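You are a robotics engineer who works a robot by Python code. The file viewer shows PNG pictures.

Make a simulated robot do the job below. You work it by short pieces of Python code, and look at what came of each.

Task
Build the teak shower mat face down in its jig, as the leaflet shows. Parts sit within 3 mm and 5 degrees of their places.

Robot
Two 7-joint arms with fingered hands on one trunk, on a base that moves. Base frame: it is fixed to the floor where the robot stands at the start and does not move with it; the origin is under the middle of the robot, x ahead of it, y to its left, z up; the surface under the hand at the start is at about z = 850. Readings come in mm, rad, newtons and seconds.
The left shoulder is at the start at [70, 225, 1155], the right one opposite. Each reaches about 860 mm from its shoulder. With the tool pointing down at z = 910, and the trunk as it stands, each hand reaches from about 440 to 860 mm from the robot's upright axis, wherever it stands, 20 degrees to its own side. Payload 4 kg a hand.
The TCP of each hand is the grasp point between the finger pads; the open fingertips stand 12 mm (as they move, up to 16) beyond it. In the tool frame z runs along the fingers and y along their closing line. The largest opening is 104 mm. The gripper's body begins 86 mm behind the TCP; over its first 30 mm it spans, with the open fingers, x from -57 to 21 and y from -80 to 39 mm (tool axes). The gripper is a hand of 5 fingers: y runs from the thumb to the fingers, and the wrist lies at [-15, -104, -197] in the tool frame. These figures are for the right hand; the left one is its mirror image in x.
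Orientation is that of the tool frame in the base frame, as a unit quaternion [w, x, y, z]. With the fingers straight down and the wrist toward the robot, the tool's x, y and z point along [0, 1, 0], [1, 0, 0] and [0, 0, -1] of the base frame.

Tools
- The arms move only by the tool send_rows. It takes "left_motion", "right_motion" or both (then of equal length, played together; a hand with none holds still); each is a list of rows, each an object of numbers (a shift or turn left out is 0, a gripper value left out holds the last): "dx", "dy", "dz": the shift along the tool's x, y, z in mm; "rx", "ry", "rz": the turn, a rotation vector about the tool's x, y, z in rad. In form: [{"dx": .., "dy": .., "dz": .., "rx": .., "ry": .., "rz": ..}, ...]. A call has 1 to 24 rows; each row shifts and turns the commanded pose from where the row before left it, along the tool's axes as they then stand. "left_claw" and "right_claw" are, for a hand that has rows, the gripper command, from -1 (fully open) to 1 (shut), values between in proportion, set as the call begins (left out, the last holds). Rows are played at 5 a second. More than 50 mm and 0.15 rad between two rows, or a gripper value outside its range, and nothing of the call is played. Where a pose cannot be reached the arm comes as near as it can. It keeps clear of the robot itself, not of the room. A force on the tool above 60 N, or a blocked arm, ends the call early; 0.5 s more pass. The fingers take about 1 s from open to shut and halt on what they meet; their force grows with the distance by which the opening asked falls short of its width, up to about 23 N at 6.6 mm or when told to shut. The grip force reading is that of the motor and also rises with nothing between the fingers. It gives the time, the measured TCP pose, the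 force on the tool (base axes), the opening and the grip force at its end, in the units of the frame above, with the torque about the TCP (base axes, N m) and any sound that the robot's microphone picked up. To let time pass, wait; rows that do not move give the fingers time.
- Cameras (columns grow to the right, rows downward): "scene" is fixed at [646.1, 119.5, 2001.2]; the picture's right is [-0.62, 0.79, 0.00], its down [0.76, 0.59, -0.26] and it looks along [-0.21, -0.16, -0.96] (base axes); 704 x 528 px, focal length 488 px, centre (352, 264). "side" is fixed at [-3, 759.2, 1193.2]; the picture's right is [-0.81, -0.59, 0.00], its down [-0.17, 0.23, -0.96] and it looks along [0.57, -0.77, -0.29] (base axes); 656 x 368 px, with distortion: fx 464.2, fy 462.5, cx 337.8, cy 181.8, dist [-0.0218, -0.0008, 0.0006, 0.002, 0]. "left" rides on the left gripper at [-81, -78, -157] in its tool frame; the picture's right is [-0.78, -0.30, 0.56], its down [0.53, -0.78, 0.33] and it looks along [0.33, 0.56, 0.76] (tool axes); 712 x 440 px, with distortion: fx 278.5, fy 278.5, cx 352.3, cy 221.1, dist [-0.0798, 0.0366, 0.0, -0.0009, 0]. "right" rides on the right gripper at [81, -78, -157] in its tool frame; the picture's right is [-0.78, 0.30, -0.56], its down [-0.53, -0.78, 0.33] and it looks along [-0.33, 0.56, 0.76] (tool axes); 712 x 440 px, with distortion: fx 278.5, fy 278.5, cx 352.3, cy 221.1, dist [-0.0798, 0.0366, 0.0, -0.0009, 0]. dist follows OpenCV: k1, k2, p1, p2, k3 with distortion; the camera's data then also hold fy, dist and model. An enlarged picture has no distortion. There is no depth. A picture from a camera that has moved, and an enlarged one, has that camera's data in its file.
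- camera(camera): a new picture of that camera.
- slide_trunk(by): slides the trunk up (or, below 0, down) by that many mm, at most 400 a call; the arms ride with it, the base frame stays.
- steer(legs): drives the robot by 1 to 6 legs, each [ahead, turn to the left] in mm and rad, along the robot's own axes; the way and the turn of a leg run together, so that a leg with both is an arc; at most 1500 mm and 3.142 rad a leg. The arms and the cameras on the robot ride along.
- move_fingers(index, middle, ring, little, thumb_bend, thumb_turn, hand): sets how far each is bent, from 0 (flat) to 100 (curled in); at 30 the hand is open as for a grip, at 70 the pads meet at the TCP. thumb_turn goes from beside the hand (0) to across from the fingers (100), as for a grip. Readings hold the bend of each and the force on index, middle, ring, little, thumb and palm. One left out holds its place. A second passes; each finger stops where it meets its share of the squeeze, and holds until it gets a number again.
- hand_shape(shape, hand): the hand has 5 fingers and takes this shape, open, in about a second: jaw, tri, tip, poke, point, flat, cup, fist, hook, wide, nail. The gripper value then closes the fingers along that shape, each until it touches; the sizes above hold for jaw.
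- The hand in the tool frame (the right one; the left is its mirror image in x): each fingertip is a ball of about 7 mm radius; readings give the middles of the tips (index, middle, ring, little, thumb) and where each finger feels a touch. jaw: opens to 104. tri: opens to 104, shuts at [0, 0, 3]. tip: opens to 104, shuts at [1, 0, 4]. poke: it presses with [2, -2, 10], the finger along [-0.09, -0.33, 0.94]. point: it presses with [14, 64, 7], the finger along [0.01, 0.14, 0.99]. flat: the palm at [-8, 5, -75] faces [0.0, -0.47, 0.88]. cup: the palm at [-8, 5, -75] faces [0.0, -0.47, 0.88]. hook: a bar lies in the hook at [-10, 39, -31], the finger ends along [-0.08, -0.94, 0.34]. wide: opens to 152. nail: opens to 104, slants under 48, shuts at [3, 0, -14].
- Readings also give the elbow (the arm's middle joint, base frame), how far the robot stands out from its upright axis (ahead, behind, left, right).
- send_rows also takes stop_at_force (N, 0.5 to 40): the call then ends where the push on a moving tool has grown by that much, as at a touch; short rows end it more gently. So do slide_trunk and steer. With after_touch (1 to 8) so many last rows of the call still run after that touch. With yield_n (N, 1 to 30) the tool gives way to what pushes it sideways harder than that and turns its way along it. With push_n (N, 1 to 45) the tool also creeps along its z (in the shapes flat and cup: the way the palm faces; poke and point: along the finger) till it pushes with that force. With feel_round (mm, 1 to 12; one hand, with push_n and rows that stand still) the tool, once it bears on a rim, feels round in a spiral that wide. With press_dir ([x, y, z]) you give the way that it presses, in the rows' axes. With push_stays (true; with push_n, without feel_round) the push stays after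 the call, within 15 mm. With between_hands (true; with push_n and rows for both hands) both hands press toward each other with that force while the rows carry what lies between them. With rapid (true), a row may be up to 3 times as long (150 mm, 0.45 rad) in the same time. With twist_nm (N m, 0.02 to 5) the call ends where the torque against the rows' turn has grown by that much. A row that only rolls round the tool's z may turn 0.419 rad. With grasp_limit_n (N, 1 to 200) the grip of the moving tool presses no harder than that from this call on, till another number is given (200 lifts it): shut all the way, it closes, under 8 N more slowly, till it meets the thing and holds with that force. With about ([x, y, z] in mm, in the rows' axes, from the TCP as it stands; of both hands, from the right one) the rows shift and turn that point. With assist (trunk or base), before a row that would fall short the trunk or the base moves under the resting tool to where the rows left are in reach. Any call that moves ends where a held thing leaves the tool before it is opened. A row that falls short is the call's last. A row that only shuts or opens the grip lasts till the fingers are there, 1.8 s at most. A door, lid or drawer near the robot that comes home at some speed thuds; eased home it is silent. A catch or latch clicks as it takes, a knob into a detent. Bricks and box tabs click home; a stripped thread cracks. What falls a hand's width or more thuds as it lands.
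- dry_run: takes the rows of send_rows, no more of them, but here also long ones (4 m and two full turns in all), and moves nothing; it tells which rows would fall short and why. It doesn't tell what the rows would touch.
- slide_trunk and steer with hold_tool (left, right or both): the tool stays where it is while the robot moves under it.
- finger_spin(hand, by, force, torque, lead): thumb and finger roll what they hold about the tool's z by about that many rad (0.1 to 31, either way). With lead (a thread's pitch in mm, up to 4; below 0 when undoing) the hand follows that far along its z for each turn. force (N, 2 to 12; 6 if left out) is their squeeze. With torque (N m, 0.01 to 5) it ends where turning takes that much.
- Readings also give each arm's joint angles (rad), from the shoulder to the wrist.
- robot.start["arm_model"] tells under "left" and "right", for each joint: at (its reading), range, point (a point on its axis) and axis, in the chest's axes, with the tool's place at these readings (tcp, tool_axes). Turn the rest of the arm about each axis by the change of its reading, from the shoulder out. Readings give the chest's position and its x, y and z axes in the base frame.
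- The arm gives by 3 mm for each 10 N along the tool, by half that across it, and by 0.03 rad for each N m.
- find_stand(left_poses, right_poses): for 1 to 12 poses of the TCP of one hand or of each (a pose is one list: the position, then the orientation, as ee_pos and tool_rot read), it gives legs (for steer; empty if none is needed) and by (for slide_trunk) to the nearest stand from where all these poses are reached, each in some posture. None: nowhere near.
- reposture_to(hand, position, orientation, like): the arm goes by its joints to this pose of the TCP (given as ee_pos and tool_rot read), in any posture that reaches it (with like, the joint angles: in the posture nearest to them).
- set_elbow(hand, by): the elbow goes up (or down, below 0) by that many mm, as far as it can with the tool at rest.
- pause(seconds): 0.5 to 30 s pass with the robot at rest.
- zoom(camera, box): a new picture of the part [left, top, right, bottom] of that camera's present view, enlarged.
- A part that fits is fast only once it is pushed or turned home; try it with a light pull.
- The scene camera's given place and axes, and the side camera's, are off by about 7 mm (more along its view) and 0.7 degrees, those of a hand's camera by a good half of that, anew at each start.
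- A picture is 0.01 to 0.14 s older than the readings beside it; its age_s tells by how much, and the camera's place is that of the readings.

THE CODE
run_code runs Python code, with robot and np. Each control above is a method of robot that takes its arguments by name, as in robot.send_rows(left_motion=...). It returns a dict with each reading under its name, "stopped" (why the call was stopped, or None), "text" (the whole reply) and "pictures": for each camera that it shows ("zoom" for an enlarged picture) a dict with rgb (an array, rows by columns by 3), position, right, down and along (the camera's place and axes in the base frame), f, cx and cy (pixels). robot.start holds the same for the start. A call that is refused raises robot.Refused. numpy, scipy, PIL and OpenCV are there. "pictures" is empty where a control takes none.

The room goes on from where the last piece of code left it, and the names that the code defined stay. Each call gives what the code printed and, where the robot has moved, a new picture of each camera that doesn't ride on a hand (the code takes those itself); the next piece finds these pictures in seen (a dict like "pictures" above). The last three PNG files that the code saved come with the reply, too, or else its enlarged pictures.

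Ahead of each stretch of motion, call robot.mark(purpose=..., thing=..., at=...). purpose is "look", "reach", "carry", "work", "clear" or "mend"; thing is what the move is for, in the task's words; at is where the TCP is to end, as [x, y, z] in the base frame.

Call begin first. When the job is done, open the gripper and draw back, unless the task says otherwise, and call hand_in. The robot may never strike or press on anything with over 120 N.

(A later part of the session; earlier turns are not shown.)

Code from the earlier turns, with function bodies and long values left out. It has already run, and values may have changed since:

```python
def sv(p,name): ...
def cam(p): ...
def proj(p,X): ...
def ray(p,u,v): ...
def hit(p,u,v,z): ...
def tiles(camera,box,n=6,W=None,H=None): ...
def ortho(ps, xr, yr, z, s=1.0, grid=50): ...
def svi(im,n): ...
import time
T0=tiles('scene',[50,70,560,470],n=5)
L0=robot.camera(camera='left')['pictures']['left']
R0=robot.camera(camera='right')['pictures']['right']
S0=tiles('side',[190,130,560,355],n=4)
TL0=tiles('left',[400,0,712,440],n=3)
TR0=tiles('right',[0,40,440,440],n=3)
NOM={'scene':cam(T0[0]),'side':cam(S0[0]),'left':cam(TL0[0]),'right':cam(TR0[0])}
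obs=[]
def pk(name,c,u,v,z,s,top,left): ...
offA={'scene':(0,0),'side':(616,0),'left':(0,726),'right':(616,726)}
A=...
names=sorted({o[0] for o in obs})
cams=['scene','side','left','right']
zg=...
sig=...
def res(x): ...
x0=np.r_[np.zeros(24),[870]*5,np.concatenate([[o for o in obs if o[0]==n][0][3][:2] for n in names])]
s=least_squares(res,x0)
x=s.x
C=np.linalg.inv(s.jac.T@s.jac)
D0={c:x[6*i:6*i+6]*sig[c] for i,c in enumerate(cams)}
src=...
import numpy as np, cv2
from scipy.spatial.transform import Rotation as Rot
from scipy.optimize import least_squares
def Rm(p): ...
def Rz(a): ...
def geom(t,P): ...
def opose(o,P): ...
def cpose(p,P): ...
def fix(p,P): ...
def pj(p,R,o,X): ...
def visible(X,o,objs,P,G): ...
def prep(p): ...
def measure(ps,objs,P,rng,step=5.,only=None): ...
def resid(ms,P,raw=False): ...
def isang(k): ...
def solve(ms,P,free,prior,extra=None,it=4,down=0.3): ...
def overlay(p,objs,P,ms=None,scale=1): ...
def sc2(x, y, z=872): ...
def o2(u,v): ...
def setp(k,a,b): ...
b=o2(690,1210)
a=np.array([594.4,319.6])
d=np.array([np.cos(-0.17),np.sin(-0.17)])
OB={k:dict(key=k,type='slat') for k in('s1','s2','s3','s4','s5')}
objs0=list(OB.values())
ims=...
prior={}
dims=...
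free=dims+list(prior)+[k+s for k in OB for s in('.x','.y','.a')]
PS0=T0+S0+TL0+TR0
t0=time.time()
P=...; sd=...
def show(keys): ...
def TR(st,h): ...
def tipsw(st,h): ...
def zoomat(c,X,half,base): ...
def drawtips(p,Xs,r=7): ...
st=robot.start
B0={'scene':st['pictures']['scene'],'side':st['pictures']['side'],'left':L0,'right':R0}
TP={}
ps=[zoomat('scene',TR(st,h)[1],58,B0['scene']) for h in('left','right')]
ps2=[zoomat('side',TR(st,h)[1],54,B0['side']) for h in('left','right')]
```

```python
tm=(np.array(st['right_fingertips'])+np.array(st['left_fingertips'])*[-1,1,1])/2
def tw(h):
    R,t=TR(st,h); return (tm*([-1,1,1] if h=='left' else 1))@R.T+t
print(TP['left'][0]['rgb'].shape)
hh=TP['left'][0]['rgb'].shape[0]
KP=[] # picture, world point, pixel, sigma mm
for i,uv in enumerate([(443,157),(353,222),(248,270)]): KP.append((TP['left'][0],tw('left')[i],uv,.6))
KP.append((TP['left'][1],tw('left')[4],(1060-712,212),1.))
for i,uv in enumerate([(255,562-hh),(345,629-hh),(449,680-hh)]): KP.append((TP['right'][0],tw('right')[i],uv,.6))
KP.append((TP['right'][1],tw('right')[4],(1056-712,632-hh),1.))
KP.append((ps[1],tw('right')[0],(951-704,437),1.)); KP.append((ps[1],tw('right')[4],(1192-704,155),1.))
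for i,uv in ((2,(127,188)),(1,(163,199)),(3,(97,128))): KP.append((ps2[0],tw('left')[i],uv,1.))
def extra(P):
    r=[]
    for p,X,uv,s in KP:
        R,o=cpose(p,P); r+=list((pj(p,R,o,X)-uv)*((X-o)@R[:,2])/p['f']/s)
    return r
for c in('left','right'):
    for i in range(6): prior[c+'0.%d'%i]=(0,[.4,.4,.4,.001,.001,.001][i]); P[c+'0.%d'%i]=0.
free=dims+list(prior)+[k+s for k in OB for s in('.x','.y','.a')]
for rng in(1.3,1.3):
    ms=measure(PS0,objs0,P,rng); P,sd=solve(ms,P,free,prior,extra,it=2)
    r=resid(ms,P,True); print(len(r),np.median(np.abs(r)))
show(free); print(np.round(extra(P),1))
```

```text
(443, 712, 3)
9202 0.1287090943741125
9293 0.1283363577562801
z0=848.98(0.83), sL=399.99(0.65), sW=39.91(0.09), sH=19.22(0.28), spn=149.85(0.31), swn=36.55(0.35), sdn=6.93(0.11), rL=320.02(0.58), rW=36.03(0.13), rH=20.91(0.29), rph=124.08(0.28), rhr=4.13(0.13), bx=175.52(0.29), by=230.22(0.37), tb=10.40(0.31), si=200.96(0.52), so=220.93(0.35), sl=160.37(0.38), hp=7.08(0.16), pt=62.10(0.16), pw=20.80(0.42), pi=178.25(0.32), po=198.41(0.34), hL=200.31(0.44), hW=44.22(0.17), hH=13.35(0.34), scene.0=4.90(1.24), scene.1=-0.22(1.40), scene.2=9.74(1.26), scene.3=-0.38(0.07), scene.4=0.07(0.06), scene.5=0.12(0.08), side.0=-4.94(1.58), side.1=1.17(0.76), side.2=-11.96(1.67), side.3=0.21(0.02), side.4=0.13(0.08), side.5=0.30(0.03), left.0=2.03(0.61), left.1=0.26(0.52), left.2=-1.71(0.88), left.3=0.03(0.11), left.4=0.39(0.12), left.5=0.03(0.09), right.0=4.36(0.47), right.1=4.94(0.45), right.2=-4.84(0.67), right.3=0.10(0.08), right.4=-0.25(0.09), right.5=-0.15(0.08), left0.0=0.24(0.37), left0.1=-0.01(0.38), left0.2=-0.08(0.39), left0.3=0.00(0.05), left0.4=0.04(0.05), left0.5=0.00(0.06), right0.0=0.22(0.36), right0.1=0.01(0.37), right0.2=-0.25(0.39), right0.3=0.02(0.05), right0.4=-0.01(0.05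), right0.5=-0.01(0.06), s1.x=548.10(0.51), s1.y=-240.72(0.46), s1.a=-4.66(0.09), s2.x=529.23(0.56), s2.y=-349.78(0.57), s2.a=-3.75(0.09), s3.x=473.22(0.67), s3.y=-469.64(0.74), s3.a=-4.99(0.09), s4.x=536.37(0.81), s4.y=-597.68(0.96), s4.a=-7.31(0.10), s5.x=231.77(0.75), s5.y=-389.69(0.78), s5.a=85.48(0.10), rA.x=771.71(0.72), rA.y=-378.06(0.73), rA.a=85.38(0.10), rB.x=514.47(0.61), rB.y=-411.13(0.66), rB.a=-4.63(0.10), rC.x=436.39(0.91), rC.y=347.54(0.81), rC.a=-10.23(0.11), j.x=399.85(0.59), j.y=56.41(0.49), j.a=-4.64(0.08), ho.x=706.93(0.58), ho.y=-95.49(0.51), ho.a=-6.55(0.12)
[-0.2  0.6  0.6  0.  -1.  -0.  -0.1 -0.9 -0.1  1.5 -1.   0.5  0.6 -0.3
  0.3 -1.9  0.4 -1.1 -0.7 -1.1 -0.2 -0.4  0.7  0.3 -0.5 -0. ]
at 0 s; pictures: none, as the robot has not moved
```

```python
src2=r'''
AM=robot.start['arm_model']
def rotm(a,t):
    a=np.asarray(a,float); a=a/np.linalg.norm(a); K=np.array([[0,-a[2],a[1]],[a[2],0,-a[0]],[-a[1],a[0],0]]); return np.eye(3)+np.sin(t)*K+(1-np.cos(t))*K@K
_K={h:[np.array([[0,-a[2],a[1]],[a[2],0,-a[0]],[-a[1],a[0],0]])/np.linalg.norm(a) for a in AM[h]['axis']] for h in AM}
_PT={h:np.array(AM[h]['point']) for h in AM}; _AX={h:np.array(AM[h]['axis']) for h in AM}
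def fk(h,q):
    m=AM[h]; R=np.eye(3); t=np.zeros(3); pts=[];ax=[]
    for i in range(7):
        p=_PT[h][i]; pts.append(R@p+t); ax.append(R@_AX[h][i]); d=q[i]-m['at'][i]; K=_K[h][i]
        Ri=np.eye(3)+np.sin(d)*K+(1-np.cos(d))*K@K; t=t+R@(p-Ri@p); R=R@Ri
    return R@np.array(m['tool_axes']).T, R@np.array(m['tcp'])+t, np.array(pts), np.array(ax)
def rv(R): return cv2.Rodrigues(R)[0].ravel()
def ik(h,R,t,q0,n=60,mid=0.05):
    lim=np.array(AM[h]['range']); q=np.array(q0,float); c=lim.mean(1); hw=(lim[:,1]-lim[:,0])/2
    for i in range(n):
        Rk,tk,pts,ax=fk(h,q); e=np.r_[(t-tk)/300,rv(R@Rk.T)]
        J=np.vstack([np.cross(ax,tk-pts).T/300,ax.T]); Jp=J.T@np.linalg.inv(J@J.T+1e-3*np.eye(6))
        u=(q-c)/hw; g=-mid*6*u**7/hw*(1 if i<n-10 else 0)
        dq=Jp@e+(np.eye(7)-Jp@J)@g; dq*=min(1,.4/(np.abs(dq).max()+1e-9)); q=np.clip(q+dq,lim[:,0],lim[:,1])
    Rk,tk,pts,ax=fk(h,q)
    return q,np.linalg.norm(t-tk)+300*np.linalg.norm(rv(R@Rk.T)),np.minimum(q-lim[:,0],lim[:,1]-q).min(),pts
Rdown=np.array([[0,1,0],[1,0,0],[0,0,-1.]])
def Ry(yaw,tilt=0): return Rz(np.radians(yaw))@Rdown@rotm([1,0,0],np.radians(tilt))
def quat(R):
    q=Rot.from_matrix(R).as_quat(); return [q[3],q[0],q[1],q[2]]
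def tochest(base,R,t):
    B=Rz(np.radians(base[2])); return B.T@R, B.T@(np.asarray(t,float)-[base[0],base[1],base[3]])
'''
exec(src2)
def jw(x,y,z=0): return np.r_[Rz(P['j.a'])[:2,:2]@[x,y]+[P['j.x'],P['j.y']],z]
ja=np.degrees(P['j.a'])
def poses(sg=1):
    o=[]
    for k in('s1','s2','s3','s4','rB'): o.append((k,'right',Ry(np.degrees(P[k+'.a'])+90*sg),[P[k+'.x'],P[k+'.y'],866]))
    for k in('s5','rA'): o.append((k,'right',Ry(np.degrees(P[k+'.a'])-90),[P[k+'.x'],P[k+'.y'],866]))
    for i in(-2,0,2): o.append(('slot%d'%i,'right',Ry(ja),jw(62*i,0,876)))
    for y in(-150,150): o.append(('rail%d'%y,'right',Ry(ja+90),jw(0,y,890)))
    o.append(('rC','left',Ry(np.degrees(P['rC.a'])-90),[P['rC.x'],P['rC.y'],866])); o.append(('rail0','left',Ry(ja-90),jw(0,0,890)))
    return o
t0=time.time()
for base in([0,0,0,1155],[0,0,0,1300],[-150,0,0,1155],[-150,0,0,1300],[-100,0,-20,1300],[-100,0,0,1400]):
    print(base)
    for k,h,R,t in poses():
        q,e,m,pts=ik(h,*tochest(base,R,t),AM[h]['at']); print('  %-8s e=%5.1f m=%.2f'%(k,e,m),q.round(2),'elb',pts[3].round(),'wr',pts[5].round())
print(time.time()-t0)
```

```text
1.03 -0.9   0.94  1.96 -1.37 -1.85] elb [ 197. -500. -131.] wr [ 479. -575. -237.]
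  s4       e= 96.1 m=0.00 [ 1.13  0.74 -0.66  0.03  1.41 -1.7  -2.3 ] elb [ 304. -439.  -92.] wr [ 504. -654. -194.]
  rB       e=  0.0 m=0.57 [ 0.67  0.85 -0.65  0.95  1.69 -1.44 -1.71] elb [ 223. -465. -168.] wr [ 521. -516. -237.]
  s5       e=  0.0 m=0.21 [ 0.65  1.71 -1.95  2.3  -0.59 -0.72  2.06] elb [  46. -554.   19.] wr [ 126. -396. -237.]
  rA       e= 58.8 m=0.40 [ 1.15  0.45 -1.59  0.43  1.56 -0.52  0.09] elb [ 348. -351. -126.] wr [ 630. -376. -254.]
  slot-2   e=  0.0 m=0.04 [ 0.59  0.09 -1.71  2.01 -0.06 -1.97  1.75] elb [ 252. -236. -275.] wr [ 171.   60. -227.]
  slot0    e=  0.0 m=0.29 [ 0.76  0.17 -1.55  1.83  0.12 -1.71  1.63] elb [ 297. -261. -237.] wr [ 295.   50. -227.]
  slot2    e=  0.0 m=0.55 [ 0.84  0.15 -1.37  1.51  0.21 -1.46  1.4 ] elb [ 317. -254. -217.] wr [ 418.   40. -227.]
  rail-150 e=  0.0 m=0.55 [ 0.47  0.74 -0.91  1.96  1.19 -1.1  -0.64] elb [ 195. -437. -220.] wr [ 394. -198. -213.]
  rail150  e=  0.0 m=0.38 [ 0.91 -0.02 -1.42  1.36  1.01 -0.93 -0.19] elb [ 331. -197. -200.] wr [ 419.  101. -213.]
  rC       e=  0.0 m=0.62 [ 0.48  0.99 -0.7   1.4   1.74 -1.39 -1.67] elb [ 171.  494. -164.] wr [ 470.  448. -237.]
  rail0    e=  0.0 m=0.66 [ 0.62  0.64 -1.04  1.85  1.27 -1.13 -0.76] elb [ 238.  409. -217.] wr [ 423.  159. -213.]
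[-150, 0, 0, 1155]
  s1       e= 14.2 m=0.05 [ 1.4   0.21 -0.84  0.08  1.5  -1.53 -1.7 ] elb [ 393. -280.  -42.] wr [ 693. -343.  -90.]
  s2       e= 31.2 m=0.00 [ 1.42  0.36 -0.76  0.03  1.41 -1.64 -1.87] elb [ 382. -329.  -34.] wr [ 665. -446.  -84.]
  s3       e= 35.0 m=0.00 [ 1.41  0.56 -0.66  0.03  1.3  -1.75 -2.03] elb [ 354. -391.  -31.] wr [ 609. -562.  -81.]
  s4       e=187.5 m=0.16 [ 1.22  0.79 -0.47  0.5   1.2  -1.84 -1.9 ] elb [ 300. -453.  -65.] wr [ 566. -611.  -39.]
  rB       e= 43.8 m=0.00 [ 1.42  0.46 -0.71  0.03  1.34 -1.69 -1.94] elb [ 370. -359.  -31.] wr [ 642. -502.  -80.]
  s5       e=  0.0 m=0.16 [ 0.59  1.79 -1.08  2.35  0.69 -0.72  1.17] elb [  47. -551.   50.] wr [ 276. -396.  -92.]
  rA       e=181.7 m=0.00 [ 1.35  0.19 -1.18  0.03  1.19 -0.76 -0.1 ] elb [ 391. -269.  -65.] wr [ 686. -336. -135.]
  slot-2   e=  0.0 m=0.38 [ 1.55  0.08 -1.82  1.97  0.87 -1.63  2.03] elb [ 400. -232.  -11.] wr [321.  60. -82.]
  slot0    e=  0.0 m=0.44 [ 1.31  0.15 -1.52  1.61  0.67 -1.57  1.52] elb [ 388. -256.  -84.] wr [445.  50. -82.]
  slot2    e=  0.0 m=0.42 [ 1.26  0.02 -1.31  1.08  0.6  -1.34  1.13] elb [ 386. -211.  -95.] wr [568.  40. -82.]
  rail-150 e=  0.0 m=0.67 [ 1.01  0.59 -0.94  1.58  1.52 -1.34 -0.71] elb [ 316. -396. -140.] wr [ 544. -198.  -68.]
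  rail150  e=  0.0 m=0.22 [ 1.31 -0.18 -1.3   0.85  1.51 -1.07 -0.58] elb [ 382. -147.  -78.] wr [569. 101. -68.]
  rC       e=  0.0 m=0.34 [ 1.19  0.75 -1.06  0.84  1.84 -1.66 -1.69] elb [309. 437. -84.] wr [620. 448. -92.]
  rail0    e=  0.0 m=0.62 [ 1.09  0.47 -1.01  1.42  1.58 -1.38 -0.87] elb [ 343.  358. -130.] wr [573. 159. -68.]
[-150, 0, 0, 1300]
  s1       e= 58.1 m=0.00 [ 1.2   0.18 -0.81  0.03  1.51 -1.35 -1.86] elb [ 379. -269. -107.] wr [ 660. -331. -224.]
  s2       e= 73.9 m=0.00 [ 1.2   0.34 -0.73  0.03  1.43 -1.47 -2.  ] elb [ 369. -321. -102.] wr [ 638. -430. -214.]
  s3       e= 86.2 m=0.39 [ 0.99  0.64 -0.56  0.43  1.39 -1.61 -1.94] elb [ 305. -414. -135.] wr [ 581. -538. -203.]
  s4       e=242.7 m=0.00 [ 1.27  0.64 -0.58  0.03  1.12 -1.69 -2.22] elb [ 335. -412.  -64.] wr [ 568. -600. -144.]
  rB       e= 86.5 m=0.00 [ 1.19  0.43 -0.68  0.03  1.38 -1.52 -2.06] elb [ 360. -350.  -98.] wr [ 618. -483. -208.]
  s5       e=  0.0 m=0.43 [ 0.39  1.49 -1.23  2.08  0.15 -0.64  1.49] elb [  93. -552.  -40.] wr [ 276. -396. -237.]
  rA       e=317.9 m=0.40 [ 1.05  0.36 -1.51  0.43  1.64 -0.53 -0.01] elb [ 344. -322. -156.] wr [ 617. -319. -306.]
  slot-2   e=  0.0 m=0.35 [ 0.8   0.14 -1.53  1.74  0.16 -1.66  1.6 ] elb [ 306. -250. -229.] wr [ 321.   60. -227.]
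  slot0    e=  0.0 m=0.50 [ 0.87  0.09 -1.36  1.39  0.24 -1.4   1.37] elb [ 326. -237. -209.] wr [ 445.   50. -227.]
  slot2    e=  0.0 m=0.31 [ 1.03 -0.09 -1.3   0.77  0.39 -1.05  1.13] elb [ 353. -175. -162.] wr [ 568.   40. -227.]
  rail-150 e=  0.0 m=0.83 [ 0.77  0.5  -0.93  1.37  1.39 -1.17 -0.96] elb [ 286. -370. -204.] wr [ 544. -198. -213.]
  rail150  e=  0.0 m=0.07 [ 1.11 -0.33 -1.33  0.45  1.55 -0.89 -0.94] elb [ 346. -100. -133.] wr [ 569.  101. -213.]
  rC       e=  0.0 m=0.26 [ 1.06  0.47 -0.87  0.3   1.59 -1.57 -2.08] elb [ 340.  361. -135.] wr [ 620.  448. -237.]
  rail0    e=  0.0 m=0.79 [ 0.88  0.39 -1.02  1.2   1.47 -1.22 -1.12] elb [ 317.  333. -191.] wr [ 573.  159. -213.]
[-100, 0, -20, 1300]
  s1       e= 87.6 m=0.00 [ 1.19 -0.17 -0.98  0.03  1.53 -1.32 -1.83] elb [ 373. -151. -109.] wr [ 657. -105. -227.]
  s2       e= 97.2 m=0.00 [ 1.21 -0.02 -0.93  0.03  1.5  -1.43 -1.96] elb [ 383. -203. -104.] wr [ 672. -205. -217.]
  s3       e= 95.0 m=0.00 [ 1.22  0.17 -0.87  0.03  1.45 -1.54 -2.1 ] elb [ 382. -266.  -99.] wr [ 667. -326. -208.]
  s4       e=242.0 m=0.37 [ 1.15  0.42 -0.82  0.45  1.35 -1.63 -1.94] elb [ 355. -346. -114.] wr [ 659. -387. -164.]
  rB       e=105.8 m=0.00 [ 1.22  0.07 -0.9   0.03  1.48 -1.48 -2.02] elb [ 385. -232. -100.] wr [ 673. -261. -211.]
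  s5       e=  0.0 m=0.48 [ 0.17  1.   -0.71  2.03  0.47 -0.89  0.65] elb [ 118. -496. -183.] wr [ 348. -295. -237.]
  rA       e=360.8 m=0.40 [ 1.08  0.03 -1.71  0.43  1.74 -0.5  -0.04] elb [ 359. -217. -159.] wr [ 610. -115. -312.]
  slot-2   e=  0.0 m=0.25 [ 0.74 -0.15 -1.67  1.63  0.11 -1.61  1.48] elb [ 287. -157. -240.] wr [ 234.  149. -227.]
  slot0    e=  0.0 m=0.16 [ 0.88 -0.25 -1.56  1.23  0.26 -1.33  1.32] elb [ 314. -125. -199.] wr [ 354.  182. -227.]
  slot2    e=143.9 m=0.00 [ 1.05 -0.4  -1.53  0.47  0.51 -0.91  1.05] elb [ 326.  -78. -148.] wr [ 514.  147. -250.]
  rail-150 e=  0.0 m=0.55 [ 0.92  0.15 -1.19  1.21  1.42 -1.18 -1.02] elb [ 335. -257. -195.] wr [ 532.  -17. -213.]
  rail150  e=330.5 m=0.00 [ 1.03 -0.4  -1.51  0.28  1.63 -0.91 -1.05] elb [ 324.  -78. -151.] wr [ 543.  103. -278.]
  rC       e=  0.0 m=0.64 [ 0.11  1.16 -0.31  1.19  1.91 -1.36 -1.83] elb [ 103.  525. -134.] wr [ 382.  616. -237.]
  rail0    e=  0.0 m=0.75 [ 0.45  0.95 -0.75  1.77  1.46 -1.03 -0.87] elb [ 171.  485. -177.] wr [ 437.  329. -213.]
[-100, 0, 0, 1400]
  s1       e= 61.1 m=0.44 [ 0.88  0.34 -0.85  0.48  1.57 -1.2  -1.73] elb [ 322. -320. -191.] wr [ 605. -326. -318.]
  s2       e= 80.2 m=0.40 [ 0.87  0.46 -0.72  0.43  1.52 -1.35 -1.9 ] elb [ 309. -361. -183.] wr [ 586. -424. -308.]
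  s3       e= 83.3 m=0.00 [ 0.98  0.52 -0.6   0.03  1.43 -1.47 -2.25] elb [ 322. -378. -148.] wr [ 541. -536. -302.]
  s4       e=242.8 m=0.35 [ 0.88  0.73 -0.5   0.43  1.32 -1.65 -2.1 ] elb [ 275. -438. -147.] wr [ 532. -591. -232.]
  rB       e= 94.0 m=0.40 [ 0.84  0.54 -0.64  0.43  1.48 -1.42 -1.96] elb [ 297. -385. -180.] wr [ 568. -476. -300.]
  s5       e=  0.0 m=0.63 [ 0.35  1.33 -1.47  1.88 -0.35 -0.62  1.9 ] elb [ 105. -541.  -90.] wr [ 226. -396. -337.]
  rA       e=323.1 m=0.00 [ 0.9   0.19 -1.32  0.03  1.86 -0.49 -0.43] elb [ 329. -269. -200.] wr [ 564. -337. -391.]
  slot-2   e=  0.0 m=0.51 [ 0.46  0.12 -1.46  1.58 -0.18 -1.5   1.55] elb [ 218. -244. -295.] wr [ 271.   60. -327.]
  slot0    e=  0.0 m=0.47 [ 0.64  0.07 -1.36  1.28  0.   -1.27  1.43] elb [ 271. -228. -262.] wr [ 395.   50. -327.]
  slot2    e=  0.0 m=0.28 [ 0.85 -0.12 -1.32  0.7   0.19 -0.92  1.25] elb [ 317. -167. -211.] wr [ 518.   40. -327.]
  rail-150 e=  0.0 m=0.90 [ 0.59  0.5  -0.97  1.33  1.34 -1.   -1.06] elb [ 245. -369. -240.] wr [ 494. -198. -313.]
  rail150  e=  0.0 m=0.04 [ 0.92 -0.36 -1.37  0.36  1.54 -0.73 -1.06] elb [ 312.  -89. -179.] wr [ 519.  101. -313.]
  rC       e=  1.5 m=0.09 [ 0.93  0.4  -0.82  0.12  1.59 -1.44 -2.29] elb [ 327.  340. -173.] wr [ 569.  447. -336.]
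  rail0    e=  0.0 m=0.79 [ 0.71  0.39 -1.09  1.18  1.44 -1.04 -1.21] elb [ 281.  335. -230.] wr [ 523.  159. -313.]
3.3326237201690674
at 0 s; pictures: none, as the robot has not moved
```

```python
def pl(R,t): return [float(v) for v in t]+[float(v) for v in quat(R)]
def fs(lst,h='right'):
    try:
        r=robot.find_stand(**{h+'_poses':[pl(R,t) for R,t in lst]}); return r['text'][:300]
    except robot.Refused as e: return 'refused '+str(e)
PO={k:(R,t) for k,h,R,t in poses()}; PO.update({k+'m':(R,t) for k,h,R,t in poses(-1)})
for k in('slot-2','slot0','s5','s4','s4m','s3','s3m','rA','rail150'): print(k,fs([PO[k]]))
print(fs([PO[k] for k in('slot-2','slot2','s1','s2','s3','s5','s4m')]))
print(fs([PO[k] for k in('slot-2','slot2','s1','s2','s3','s5','s4')]))
for base in([0,0,0,1155],[-60,0,0,1155],[-100,0,0,1155],[-100,0,0,1220]):
    print(base)
    for k in('s1','s2','s3','s3m','s4m','s5','slot-2','rA','rB'):
        R,t=PO[k]; best=None
        for q0 in(AM['right']['at'],[.6,.8,-1.2,1.5,0,-1,2]):
            q,e,m,pts=ik('right',*tochest(base,R,t),q0)
            if best is None or (e-m*10)<best[0]: best=(e-m*10,q,e,m,pts)
        _,q,e,m,pts=best; print('  %-8s e=%5.1f m=%.2f'%(k,e,m),q.round(2),'elb',pts[3].round())
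sv(robot.camera(camera='scene')['pictures']['scene'],'a.png')
svi(cv2.resize(robot.camera(camera='side')['pictures']['side']['rgb'],None,fx=2,fy=2,interpolation=cv2.INTER_CUBIC),'b.png')
svi(cv2.resize(L0['rgb'],None,fx=2,fy=2,interpolation=cv2.INTER_CUBIC),'c.png')
```

```text
slot-2 legs: [[-75.0, 0.0]]
by: 0.0
slot0 legs: []
by: 0.0
s5 legs: []
by: 100.0
s4 legs: [[0.0, -0.785], [212.1, 0.0], [0.0, 0.785]]
by: 0.0
s4m legs: [[75.0, 0.0]]
by: 0.0
s3 legs: [[0.0, -1.571], [75.0, 0.0], [0.0, 1.571]]
by: 0.0
s3m legs: []
by: 0.0
rA legs: [[150.0, 0.0]]
by: 0.0
rail150 legs: []
by: 0.0
legs: [[150.0, 0.0]]
by: 200.0
legs: [[0.0, -1.107], [167.7, 0.0], [0.0, 1.63]]
by: 100.0
[0, 0, 0, 1155]
  s1       e=  0.0 m=0.59 [ 0.92  0.81 -0.82  1.44  1.67 -1.42 -1.07] elb [ 267. -455. -133.]
  s2       e=  0.0 m=0.69 [ 1.58  1.07 -1.88  1.33 -0.81  1.16  1.63] elb [ 244. -506.   -4.]
  s3       e=  0.0 m=0.67 [ 1.55  1.28 -1.84  1.23 -0.81  1.34  1.42] elb [ 183. -535.   -8.]
  s3m      e=  0.0 m=0.17 [ 1.26  1.19 -1.47  1.79  0.92 -1.83  2.24] elb [ 205. -523.  -41.]
  s4m      e=  0.0 m=0.35 [ 1.13  1.09 -1.18  1.24  0.76 -1.66  1.81] elb [ 226. -509.  -66.]
  s5       e= 95.8 m=0.00 [ 1.04  2.29 -1.84  2.51  0.4  -0.48  1.09] elb [-107. -486.   98.]
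  slot-2   e=  0.0 m=0.18 [ 1.69 -0.22 -1.92  2.25  1.08 -1.76  2.59] elb [ 386. -134.   30.]
  rA       e=  0.0 m=0.55 [ 1.34  0.53 -1.3   0.58  1.25 -0.85  0.15] elb [ 357. -376.  -61.]
  rB       e=  0.0 m=0.71 [ 1.56  1.15 -1.86  1.23 -0.8   1.26  1.52] elb [ 222. -518.   -7.]
[-60, 0, 0, 1155]
  s1       e=  0.0 m=0.62 [ 1.59  0.72 -1.94  1.11 -0.72  1.07  1.73] elb [ 329. -429.   -1.]
  s2       e=  0.0 m=0.68 [ 1.55  0.87 -1.88  0.98 -0.72  1.25  1.53] elb [ 298. -464.  -10.]
  s3       e=  0.0 m=0.60 [ 1.53  1.06 -1.85  0.91 -0.73  1.41  1.34] elb [ 247. -504.  -14.]
  s3m      e=  0.0 m=0.22 [ 1.33  1.03 -1.51  1.54  0.92 -1.79  2.15] elb [ 251. -498.  -44.]
  s4m      e=  0.0 m=0.41 [ 1.21  0.86 -1.15  0.88  0.66 -1.6   1.67] elb [ 286. -464.  -73.]
  s5       e= 26.2 m=0.00 [ 0.92  2.05 -1.58  2.51  0.48 -0.6   1.21] elb [ -36. -527.   81.]
  slot-2   e=  0.0 m=0.32 [ 1.69 -0.09 -1.92  2.16  1.01 -1.67  2.39] elb [ 396. -178.   31.]
  rA       e= 60.9 m=0.00 [ 1.39  0.24 -1.09  0.03  1.2  -0.79 -0.18] elb [ 391. -285.  -49.]
  rB       e=  0.0 m=0.66 [ 1.53  0.93 -1.87  0.88 -0.71  1.35  1.42] elb [ 283. -477.  -14.]
[-100, 0, 0, 1155]
  s1       e=  0.0 m=0.65 [ 1.55  0.57 -1.91  0.81 -0.66  1.19  1.63] elb [ 357. -388.  -14.]
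  s2       e=  0.0 m=0.61 [ 1.51  0.68 -1.88  0.65 -0.66  1.37  1.43] elb [ 337. -418.  -22.]
  s3       e=  0.0 m=0.49 [ 1.49  0.87 -1.86  0.58 -0.67  1.51  1.25] elb [ 297. -464.  -24.]
  s3m      e=  0.0 m=0.24 [ 1.32  0.92 -1.47  1.35  0.88 -1.77  2.07] elb [ 280. -475.  -51.]
  s4m      e=  0.0 m=0.43 [ 1.3   0.64 -1.09  0.47  0.55 -1.47  1.54] elb [ 337. -408.  -66.]
  s5       e=  0.0 m=0.05 [ 0.59  1.94 -1.22  2.47  0.5  -0.62  1.33] elb [  18. -539.   89.]
  slot-2   e=  0.0 m=0.36 [ 1.64 -0.   -1.9   2.08  0.95 -1.64  2.24] elb [ 399. -205.   17.]
  rA       e=115.4 m=0.00 [ 1.37  0.21 -1.13  0.03  1.2  -0.78 -0.14] elb [ 391. -277.  -56.]
  rB       e=  0.0 m=0.46 [ 1.48  0.71 -1.87  0.49 -0.65  1.49  1.31] elb [ 331. -426.  -29.]
[-100, 0, 0, 1220]
  s1       e=  0.0 m=0.64 [ 1.41  0.51 -1.9   0.67 -0.64  1.15  1.52] elb [ 363. -369.  -53.]
  s2       e=  0.0 m=0.42 [ 1.14  0.54 -0.81  0.46  1.59 -1.55 -1.74] elb [ 339. -382. -109.]
  s3       e=  0.0 m=0.30 [ 1.13  0.7  -0.76  0.33  1.58 -1.66 -1.96] elb [ 313. -426.  -98.]
  s3m      e=  0.0 m=0.30 [ 1.1   0.86 -1.29  1.26  0.73 -1.71  2.05] elb [ 278. -461. -100.]
  s4m      e=  3.9 m=0.04 [ 1.27  0.45 -0.73  0.07  0.19 -1.22  1.48] elb [ 363. -357.  -75.]
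  s5       e=  0.0 m=0.15 [ 0.49  1.78 -1.31  2.36  0.17 -0.64  1.54] elb [  50. -552.   47.]
  slot-2   e=  0.0 m=0.26 [ 1.31  0.05 -1.87  2.01  0.65 -1.75  2.1 ] elb [ 388. -222.  -90.]
  rA       e=145.3 m=0.00 [ 1.25  0.21 -1.29  0.03  1.43 -0.68 -0.17] elb [ 381. -276.  -98.]
  rB       e=  2.1 m=0.09 [ 1.31  0.53 -1.85  0.12 -0.59  1.55  1.14] elb [ 353. -375.  -81.]
at 0 s; pictures: scene, side, a.png, b.png, c.png
```

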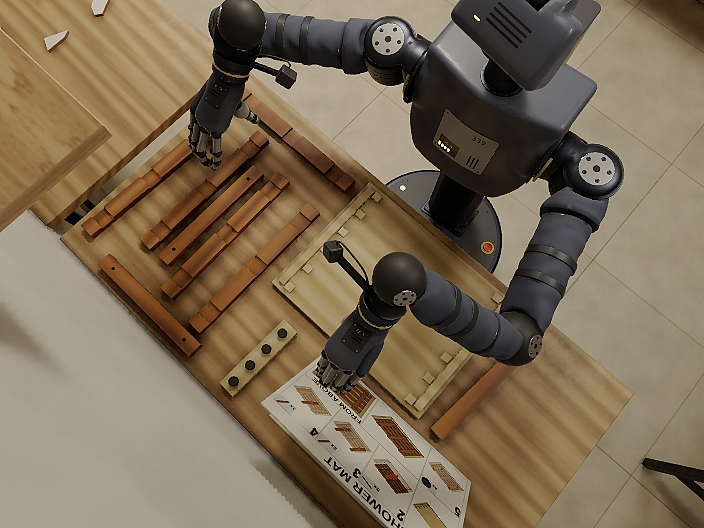

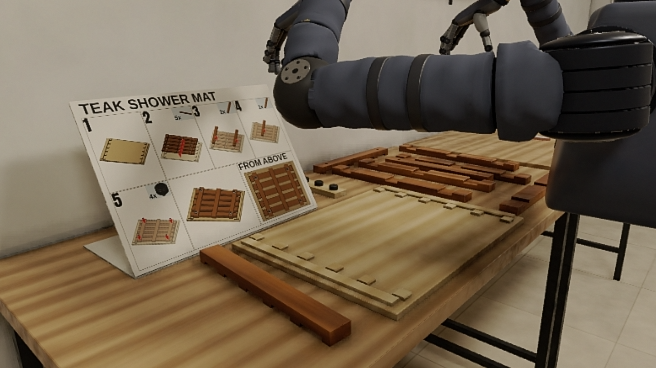

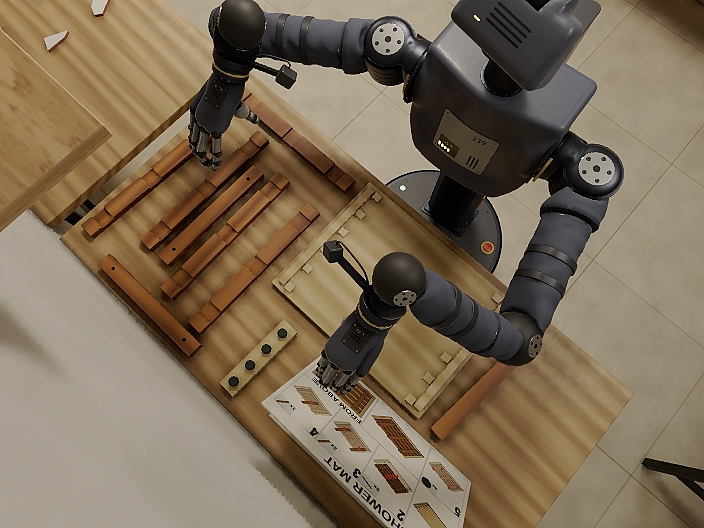

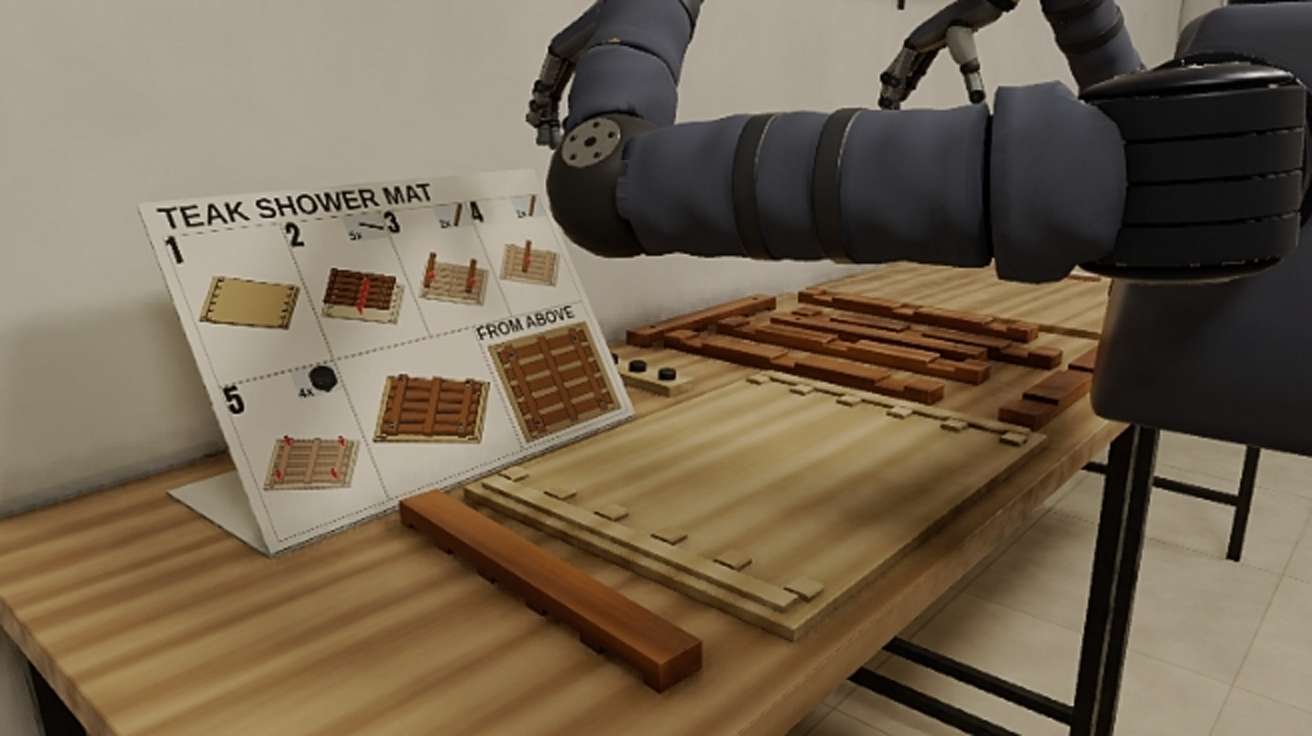

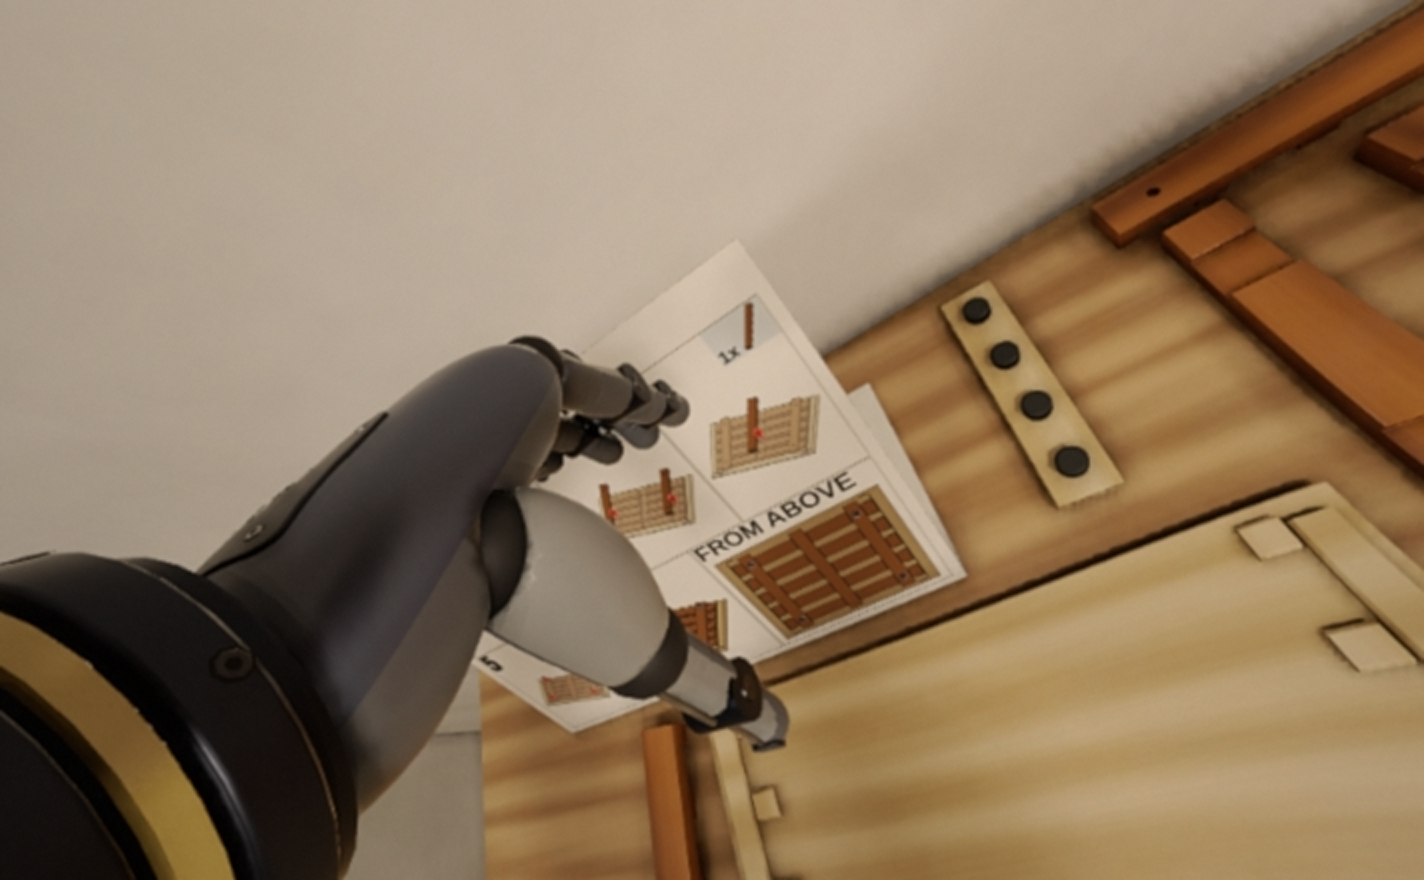

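```python
def FX(p,c):
    q=dict(p); q['cam']=c; q.pop('R',None); q=fix(q,P); q.pop('R',None); return q
Lf=FX(L0,'left'); Rf=FX(R0,'right'); Sf=FX(B0['side'],'side'); Cf=FX(B0['scene'],'scene')
def tri(*a):
    A=0;b=0
    for p,u,v in a:
        o,d=ray(p,u,v); M=np.eye(3)-np.outer(d,d); A=A+M; b=b+M@o
    X=np.linalg.solve(A,b); return X
print('leaflet TR',tri((Lf,368,120),(Sf,268,84.5)),'BR',tri((Lf,483,288.5),(Sf,317.5,208.5)),'BL',tri((Lf,287.5,366.5),(Sf,136,278)))
def toj(X): return np.r_[Rz(-P['j.a'])[:2,:2]@(X[:2]-[P['j.x'],P['j.y']]),X[2]]
print('wall-floor',toj(hit(Lf,222,366.5,0)),toj(hit(Lf,238,366,0)))
print('table far edge',toj(hit(Lf,412,178,849)),toj(hit(Lf,500,128,849)),toj(hit(Cf,61,238,849)),'rA',toj(np.array([P['rA.x'],P['rA.y'],0])))
print('table near edge',toj(hit(Cf,634,394,849)))
for z in(1400,1500,1600): print('cabinet corner',z,hit(Cf,111,133,z))
p=robot.zoom(camera='left',box=[190,320,310,394])['pictures']['zoom']; sv(p,'a.png')
p=robot.zoom(camera='scene',box=[0,130,200,280])['pictures']['zoom']; sv(p,'b.png')
p=robot.zoom(camera='side',box=[0,220,160,310])['pictures']['zoom']; sv(p,'c.png')
```

```text
leaflet TR [ 744.49392374    7.48559928 1114.47085155] BR [598.24296097  18.90066639 850.74798688] BL [626.97709241 435.47666093 851.46852359]
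wall-floor [ 495.10544949 1894.71654464    0.        ] [ 456.46930546 1713.83456488    0.        ]
table far edge [447.61339665   6.2301171  849.        ] [ 442.66133723 -173.32405372  849.        ] [ 444.77150488 -692.00557959  849.        ] rA [ 405.78748956 -402.96946764    0.        ]
table near edge [-197.2063629   555.22841668  849.        ]
cabinet corner 1400 [ 571.73103507 -344.19706374 1400.        ]
cabinet corner 1500 [ 583.41588009 -265.48990225 1500.        ]
cabinet corner 1600 [ 595.10072512 -186.78274076 1600.        ]
at 0 s; pictures: a.png, b.png, c.png
```

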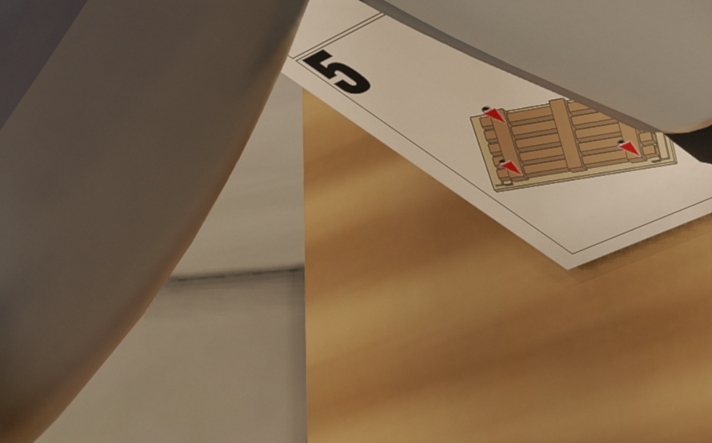

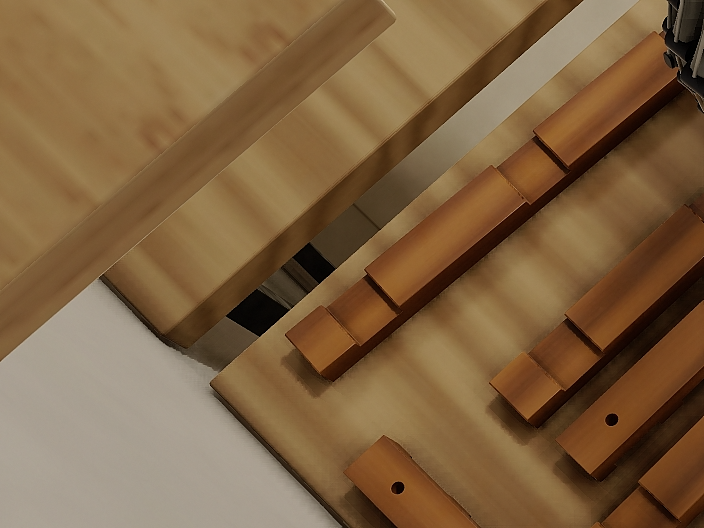

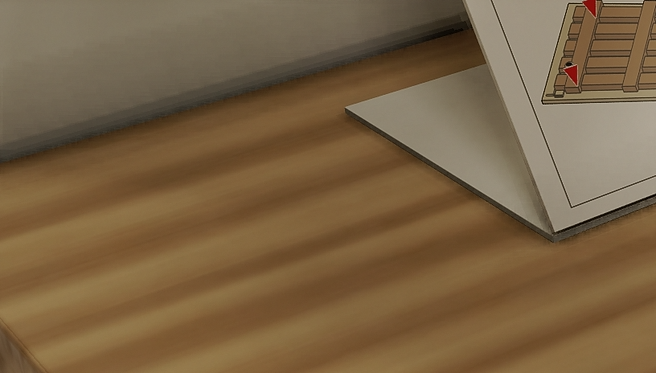

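```python
src3=r'''
from scipy.interpolate import BSpline
ST=robot.start
def cur(h): return TR(ST,h)
def yawof(R): return np.degrees(np.arctan2(R[1,1],R[0,1]))
def sm(u): u=np.clip(u,0,1); return u*u*(3-2*u)
def curve(pts,n=400):
    pts=np.array(pts,float); k=min(3,len(pts)-1); kn=np.r_[[0]*k,np.linspace(0,1,len(pts)-k+1),[1]*k]
    X=BSpline(kn,pts,k)(np.linspace(0,1,n)); s=np.r_[0,np.cumsum(np.linalg.norm(np.diff(X,axis=0),axis=1))]
    if s[-1]<1e-6: return X
    u=np.linspace(0,s[-1],n); return np.stack([np.interp(u,s,X[:,i]) for i in range(3)],1)
def path(R0,t0,R1,pts,rot=(0,1),v=42,w=0.135,n=None,ease=(1,1)):
    X=curve([t0]+list(pts)); u=np.linspace(0,1,len(X)); d=rv(R1@R0.T); a=np.clip((u-rot[0])/(rot[1]-rot[0]),0,1); a=.5*a+.5*sm(a)
    c=np.maximum(np.linalg.norm(np.diff(X,axis=0),axis=1)/v,np.diff(a)*np.linalg.norm(d)/w); c=np.r_[0,np.cumsum(c+1e-9)]
    N=n or max(2,int(np.ceil(c[-1]+.9*sum(ease))))
    k=np.arange(N)+.5; sp=np.minimum(1,np.minimum(k/2 if ease[0] else 1,(N-k)/2 if ease[1] else 1))*np.ones(N); cs=np.cumsum(sp)/sp.sum()*c[-1]
    out=[]
    for x in cs:
        ui=np.interp(x,c,u); out.append((Rot.from_rotvec(d*np.interp(ui,u,a)).as_matrix()@R0,np.array([np.interp(ui,u,X[:,i]) for i in range(3)])))
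    return out
def rows(R,t,seq):
    o=[]
    for R1,t1 in seq:
        d=R.T@(np.asarray(t1)-t); r=Rot.from_matrix(R.T@R1).as_rotvec()
        o.append(dict(dx=float(d[0]),dy=float(d[1]),dz=float(d[2]),rx=float(r[0]),ry=float(r[1]),rz=float(r[2]))); R,t=R1,np.asarray(t1)
    return o
def dry(h,seq):
    try: return robot.dry_run(**{h+'_motion':rows(*cur(h),seq)})['text']
    except robot.Refused as e: return 'refused '+str(e)
def claw(op): return float(1-op/52.)
def rep(r,h):
    R,t=TR(r,h); print(h,'t=%.1f'%r['t'],'stop:',r['stopped'],'pos',t,'yaw %.2f'%yawof(R),'z-axis',R[:,2].round(3),'F',r[h+'_contact_force'],'M',r[h+'_moment'],'open',r[h+'_opening'],'ff',r[h+'_finger forces'],{k:v for k,v in r.items() if 'sound' in k or 'heard' in k})
def go(h,seq,op=None,c=None,frm=None,**kw):
    global ST
    a={h+'_motion':rows(*(frm or cur(h)),seq)}
    if op is not None: a[h+'_claw']=claw(op)
    if c is not None: a[h+'_claw']=float(c)
    ST=robot.send_rows(**a,**kw); rep(ST,h); return ST
'''
exec(src3)
up=lambda t,d: np.asarray(t,float)+[0,0,d]
R1,t1=PO['s1']
print(dry('right',[(R1,up(t1,60)),(R1,t1),(R1,up(t1,70)),(PO['slot2'][0],up(PO['slot2'][1],50)),PO['slot2']]))
for k in('s2','s3','s3m','s4m','s5','rA','rB'):
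    R,t=PO[k]; print(k,dry('right',[(R,up(t,60)),(R,t)]))
print(dry('left',[(Ry(-100),[436,347,1020])]))
```

```text
every row is in reach
right fingertips at the last pose, as now bent (base frame): [[582.0, 48.0, 874.0], [582.0, 31.0, 873.0], [581.0, 14.0, 877.0], [577.0, -1.0, 896.0], [465.0, 51.0, 875.0]]
s2 every row is in reach
right fingertips at the last pose, as now bent (base frame): [[527.0, -291.0, 863.0], [544.0, -291.0, 862.0], [561.0, -292.0, 866.0], [576.0, -295.0, 885.0], [526.0, -408.0, 864.0]]
s3 every row is in reach
right fingertips at the last pose, as now bent (base frame): [[473.0, -411.0, 863.0], [490.0, -411.0, 862.0], [507.0, -413.0, 866.0], [521.0, -416.0, 885.0], [468.0, -528.0, 864.0]]
s3m every row is in reach
right fingertips at the last pose, as now bent (base frame): [[474.0, -528.0, 863.0], [457.0, -527.0, 862.0], [440.0, -526.0, 866.0], [426.0, -522.0, 885.0], [479.0, -410.0, 864.0]]
s4m every row is in reach
right fingertips at the last pose, as now bent (base frame): [[535.0, -656.0, 863.0], [518.0, -654.0, 862.0], [501.0, -652.0, 866.0], [487.0, -648.0, 885.0], [544.0, -539.0, 864.0]]
s5 right hand would fall short: row 1, 2 (row 1: joint 4 at its end (1 is at the shoulder); short by 168.0 mm and 0.052 rad; the last pose is in reach with the trunk moved by 100.0 mm; with assist the robot looks for a place from which the rows are in reach)
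right fingertips at the last pose, as now bent (base frame): [[290.0, -388.0, 863.0], [290.0, -405.0, 862.0], [289.0, -422.0, 866.0], [285.0, -437.0, 885.0], [173.0, -384.0, 864.0]]
rA every row is in reach
right fingertips at the last pose, as now bent (base frame): [[830.0, -377.0, 863.0], [830.0, -394.0, 862.0], [829.0, -411.0, 866.0], [825.0, -425.0, 885.0], [713.0, -373.0, 864.0]]
rB every row is in reach
right fingertips at the last pose, as now bent (base frame): [[514.0, -352.0, 863.0], [531.0, -353.0, 862.0], [547.0, -354.0, 866.0], [562.0, -358.0, 885.0], [510.0, -470.0, 864.0]]
every row is in reach
left fingertips at the last pose, as now bent (base frame): [[420.0, 291.0, 1016.0], [437.0, 287.0, 1015.0], [453.0, 283.0, 1019.0], [468.0, 283.0, 1038.0], [446.0, 405.0, 1017.0]]
at 0 s; pictures: scene, side
```

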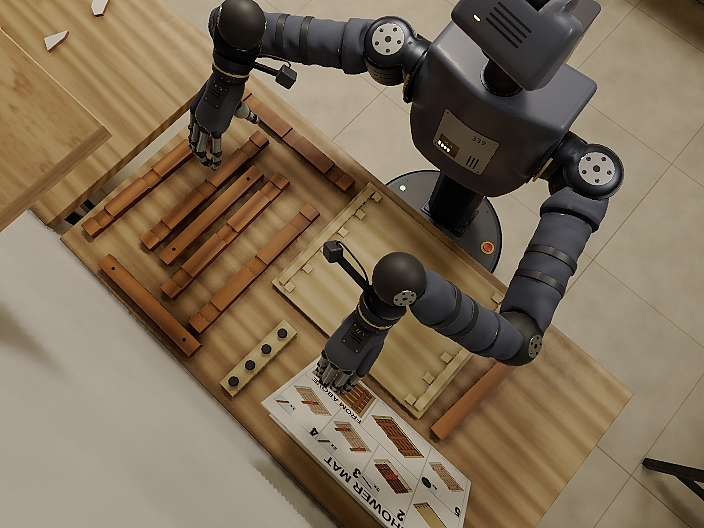

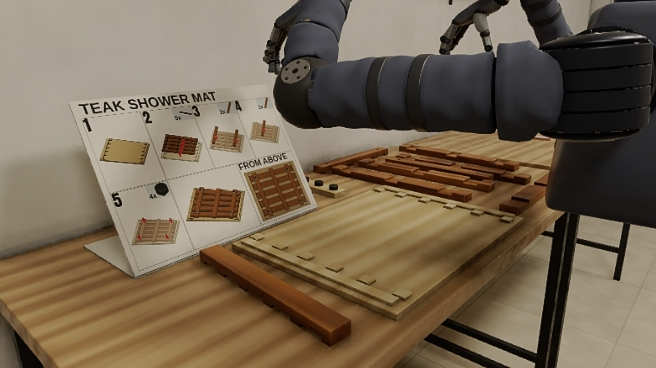

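```python
def grasp(k,sg,h='right',z=866.5,ox=3.):
    R=Ry(np.degrees(P[k+'.a'])+90*sg); t=np.array([P[k+'.x'],P[k+'.y'],z])+R[:,0]*(ox if h=='right' else -ox); return R,t
Rg,tg=grasp('s1',1)
sr=path(*cur('right'),Rg,[up(tg,190),up(tg,45)],rot=(0,.9),n=15)
RL=Ry(np.degrees(P['rC.a'])-90); tL=np.array([437,348,1000.])
sl=path(*cur('left'),RL,[[480,270,1130],tL],n=15)
rr,rl=rows(*cur('right'),sr),rows(*cur('left'),sl)
for q in(rr,rl): print(max(np.linalg.norm([r['dx'],r['dy'],r['dz']]) for r in q),max(np.linalg.norm([r['rx'],r['ry'],r['rz']]) for r in q))
d=robot.dry_run(left_motion=rl,right_motion=rr)['text']; print(d[:200])
if d.startswith('every'):
    robot.mark(purpose='reach',thing='first slat',at=[float(v) for v in tg])
    ST=robot.send_rows(left_motion=rl,right_motion=rr,right_claw=claw(60)); print(ST['text']); print(sr[-1][1],yawof(Rg))
```

```text
32.44358758634838 0.12288777935303806
32.12973973503941 0.1360126320645984
every row is in reach
left fingertips at the last pose, as now bent (base frame): [[421.0, 292.0, 996.0], [437.0, 288.0, 995.0], [454.0, 284.0, 999.0], [469.0, 284.0, 1018.0], [447.0, 406.0, 997.0]]
r
t: 3.6
left_ee_pos: [436.3, 347.4, 997.3]
left_tool_rot: [0.002, 0.996, -0.087, 0.001]
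left_contact_force: [-0.2, 0.3, 0.1]
left_moment: [-0.04, 0.01, -0.02]
left_opening: 104.0
left_gripper_force: 0.0
left_shape: jaw
left_bend: [30.0, 30.0, 30.0, 30.0, 30.0, 97.0]
left_finger forces: [0.0, 0.0, 0.0, 0.1, 0.0, 0.1]
left_fingertips: [[-5.5, 57.5, 2.9], [11.0, 59.1, 4.5], [27.5, 60.0, -0.4], [43.3, 56.8, -19.5], [0.1, -59.5, 2.0]]
left_joint angles: [0.843, 1.131, -0.476, 1.672, 1.965, -1.822, -1.197]
left_elbow: [192.7, 520.0, 1069.4]
right_ee_pos: [545.8, -239.4, 911.7]
right_tool_rot: [0.0, 0.041, 0.999, 0.003]
right_contact_force: [0.1, 0.7, -0.9]
right_moment: [0.0, 0.0, -0.02]
right_opening: 60.9
right_gripper_force: 0.1
right_shape: jaw
right_bend: [47.0, 47.0, 47.0, 47.0, 46.0, 100.0]
right_finger forces: [0.1, 0.0, 0.0, 0.1, 0.0, 0.0]
right_fingertips: [[6.0, 36.7, 4.2], [-10.9, 37.3, 3.6], [-26.4, 38.5, -0.5], [-42.2, 40.1, -12.8], [-1.3, -38.6, 2.7]]
right_joint angles: [0.932, 0.796, -0.702, 1.482, 1.646, -1.532, -0.993]
right_elbow: [271.3, -448.3, 1023.9]
left joints allow a turn about the tool's z of: [1.92, -2.443]
right joints allow a turn about the tool's z of: [3.665, -2.094]
trunk travel left (down, up): [-650.0, 290.0]
robot x, y, heading: [-1.5, 1.0, 0.007]
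stands out: [610.0, 270.0, 593.0, 530.0]
chest position: [0.7, -1.0, 1156.5]
chest axes: [[1.0, 0.0, -0.0001], [0.0, 1.0, -0.0001], [0.0001, 0.0001, 1.0]]
[ 545.11238433 -240.47248628  911.5       ] 85.34409591733701
at 4 s; pictures: scene, side
```

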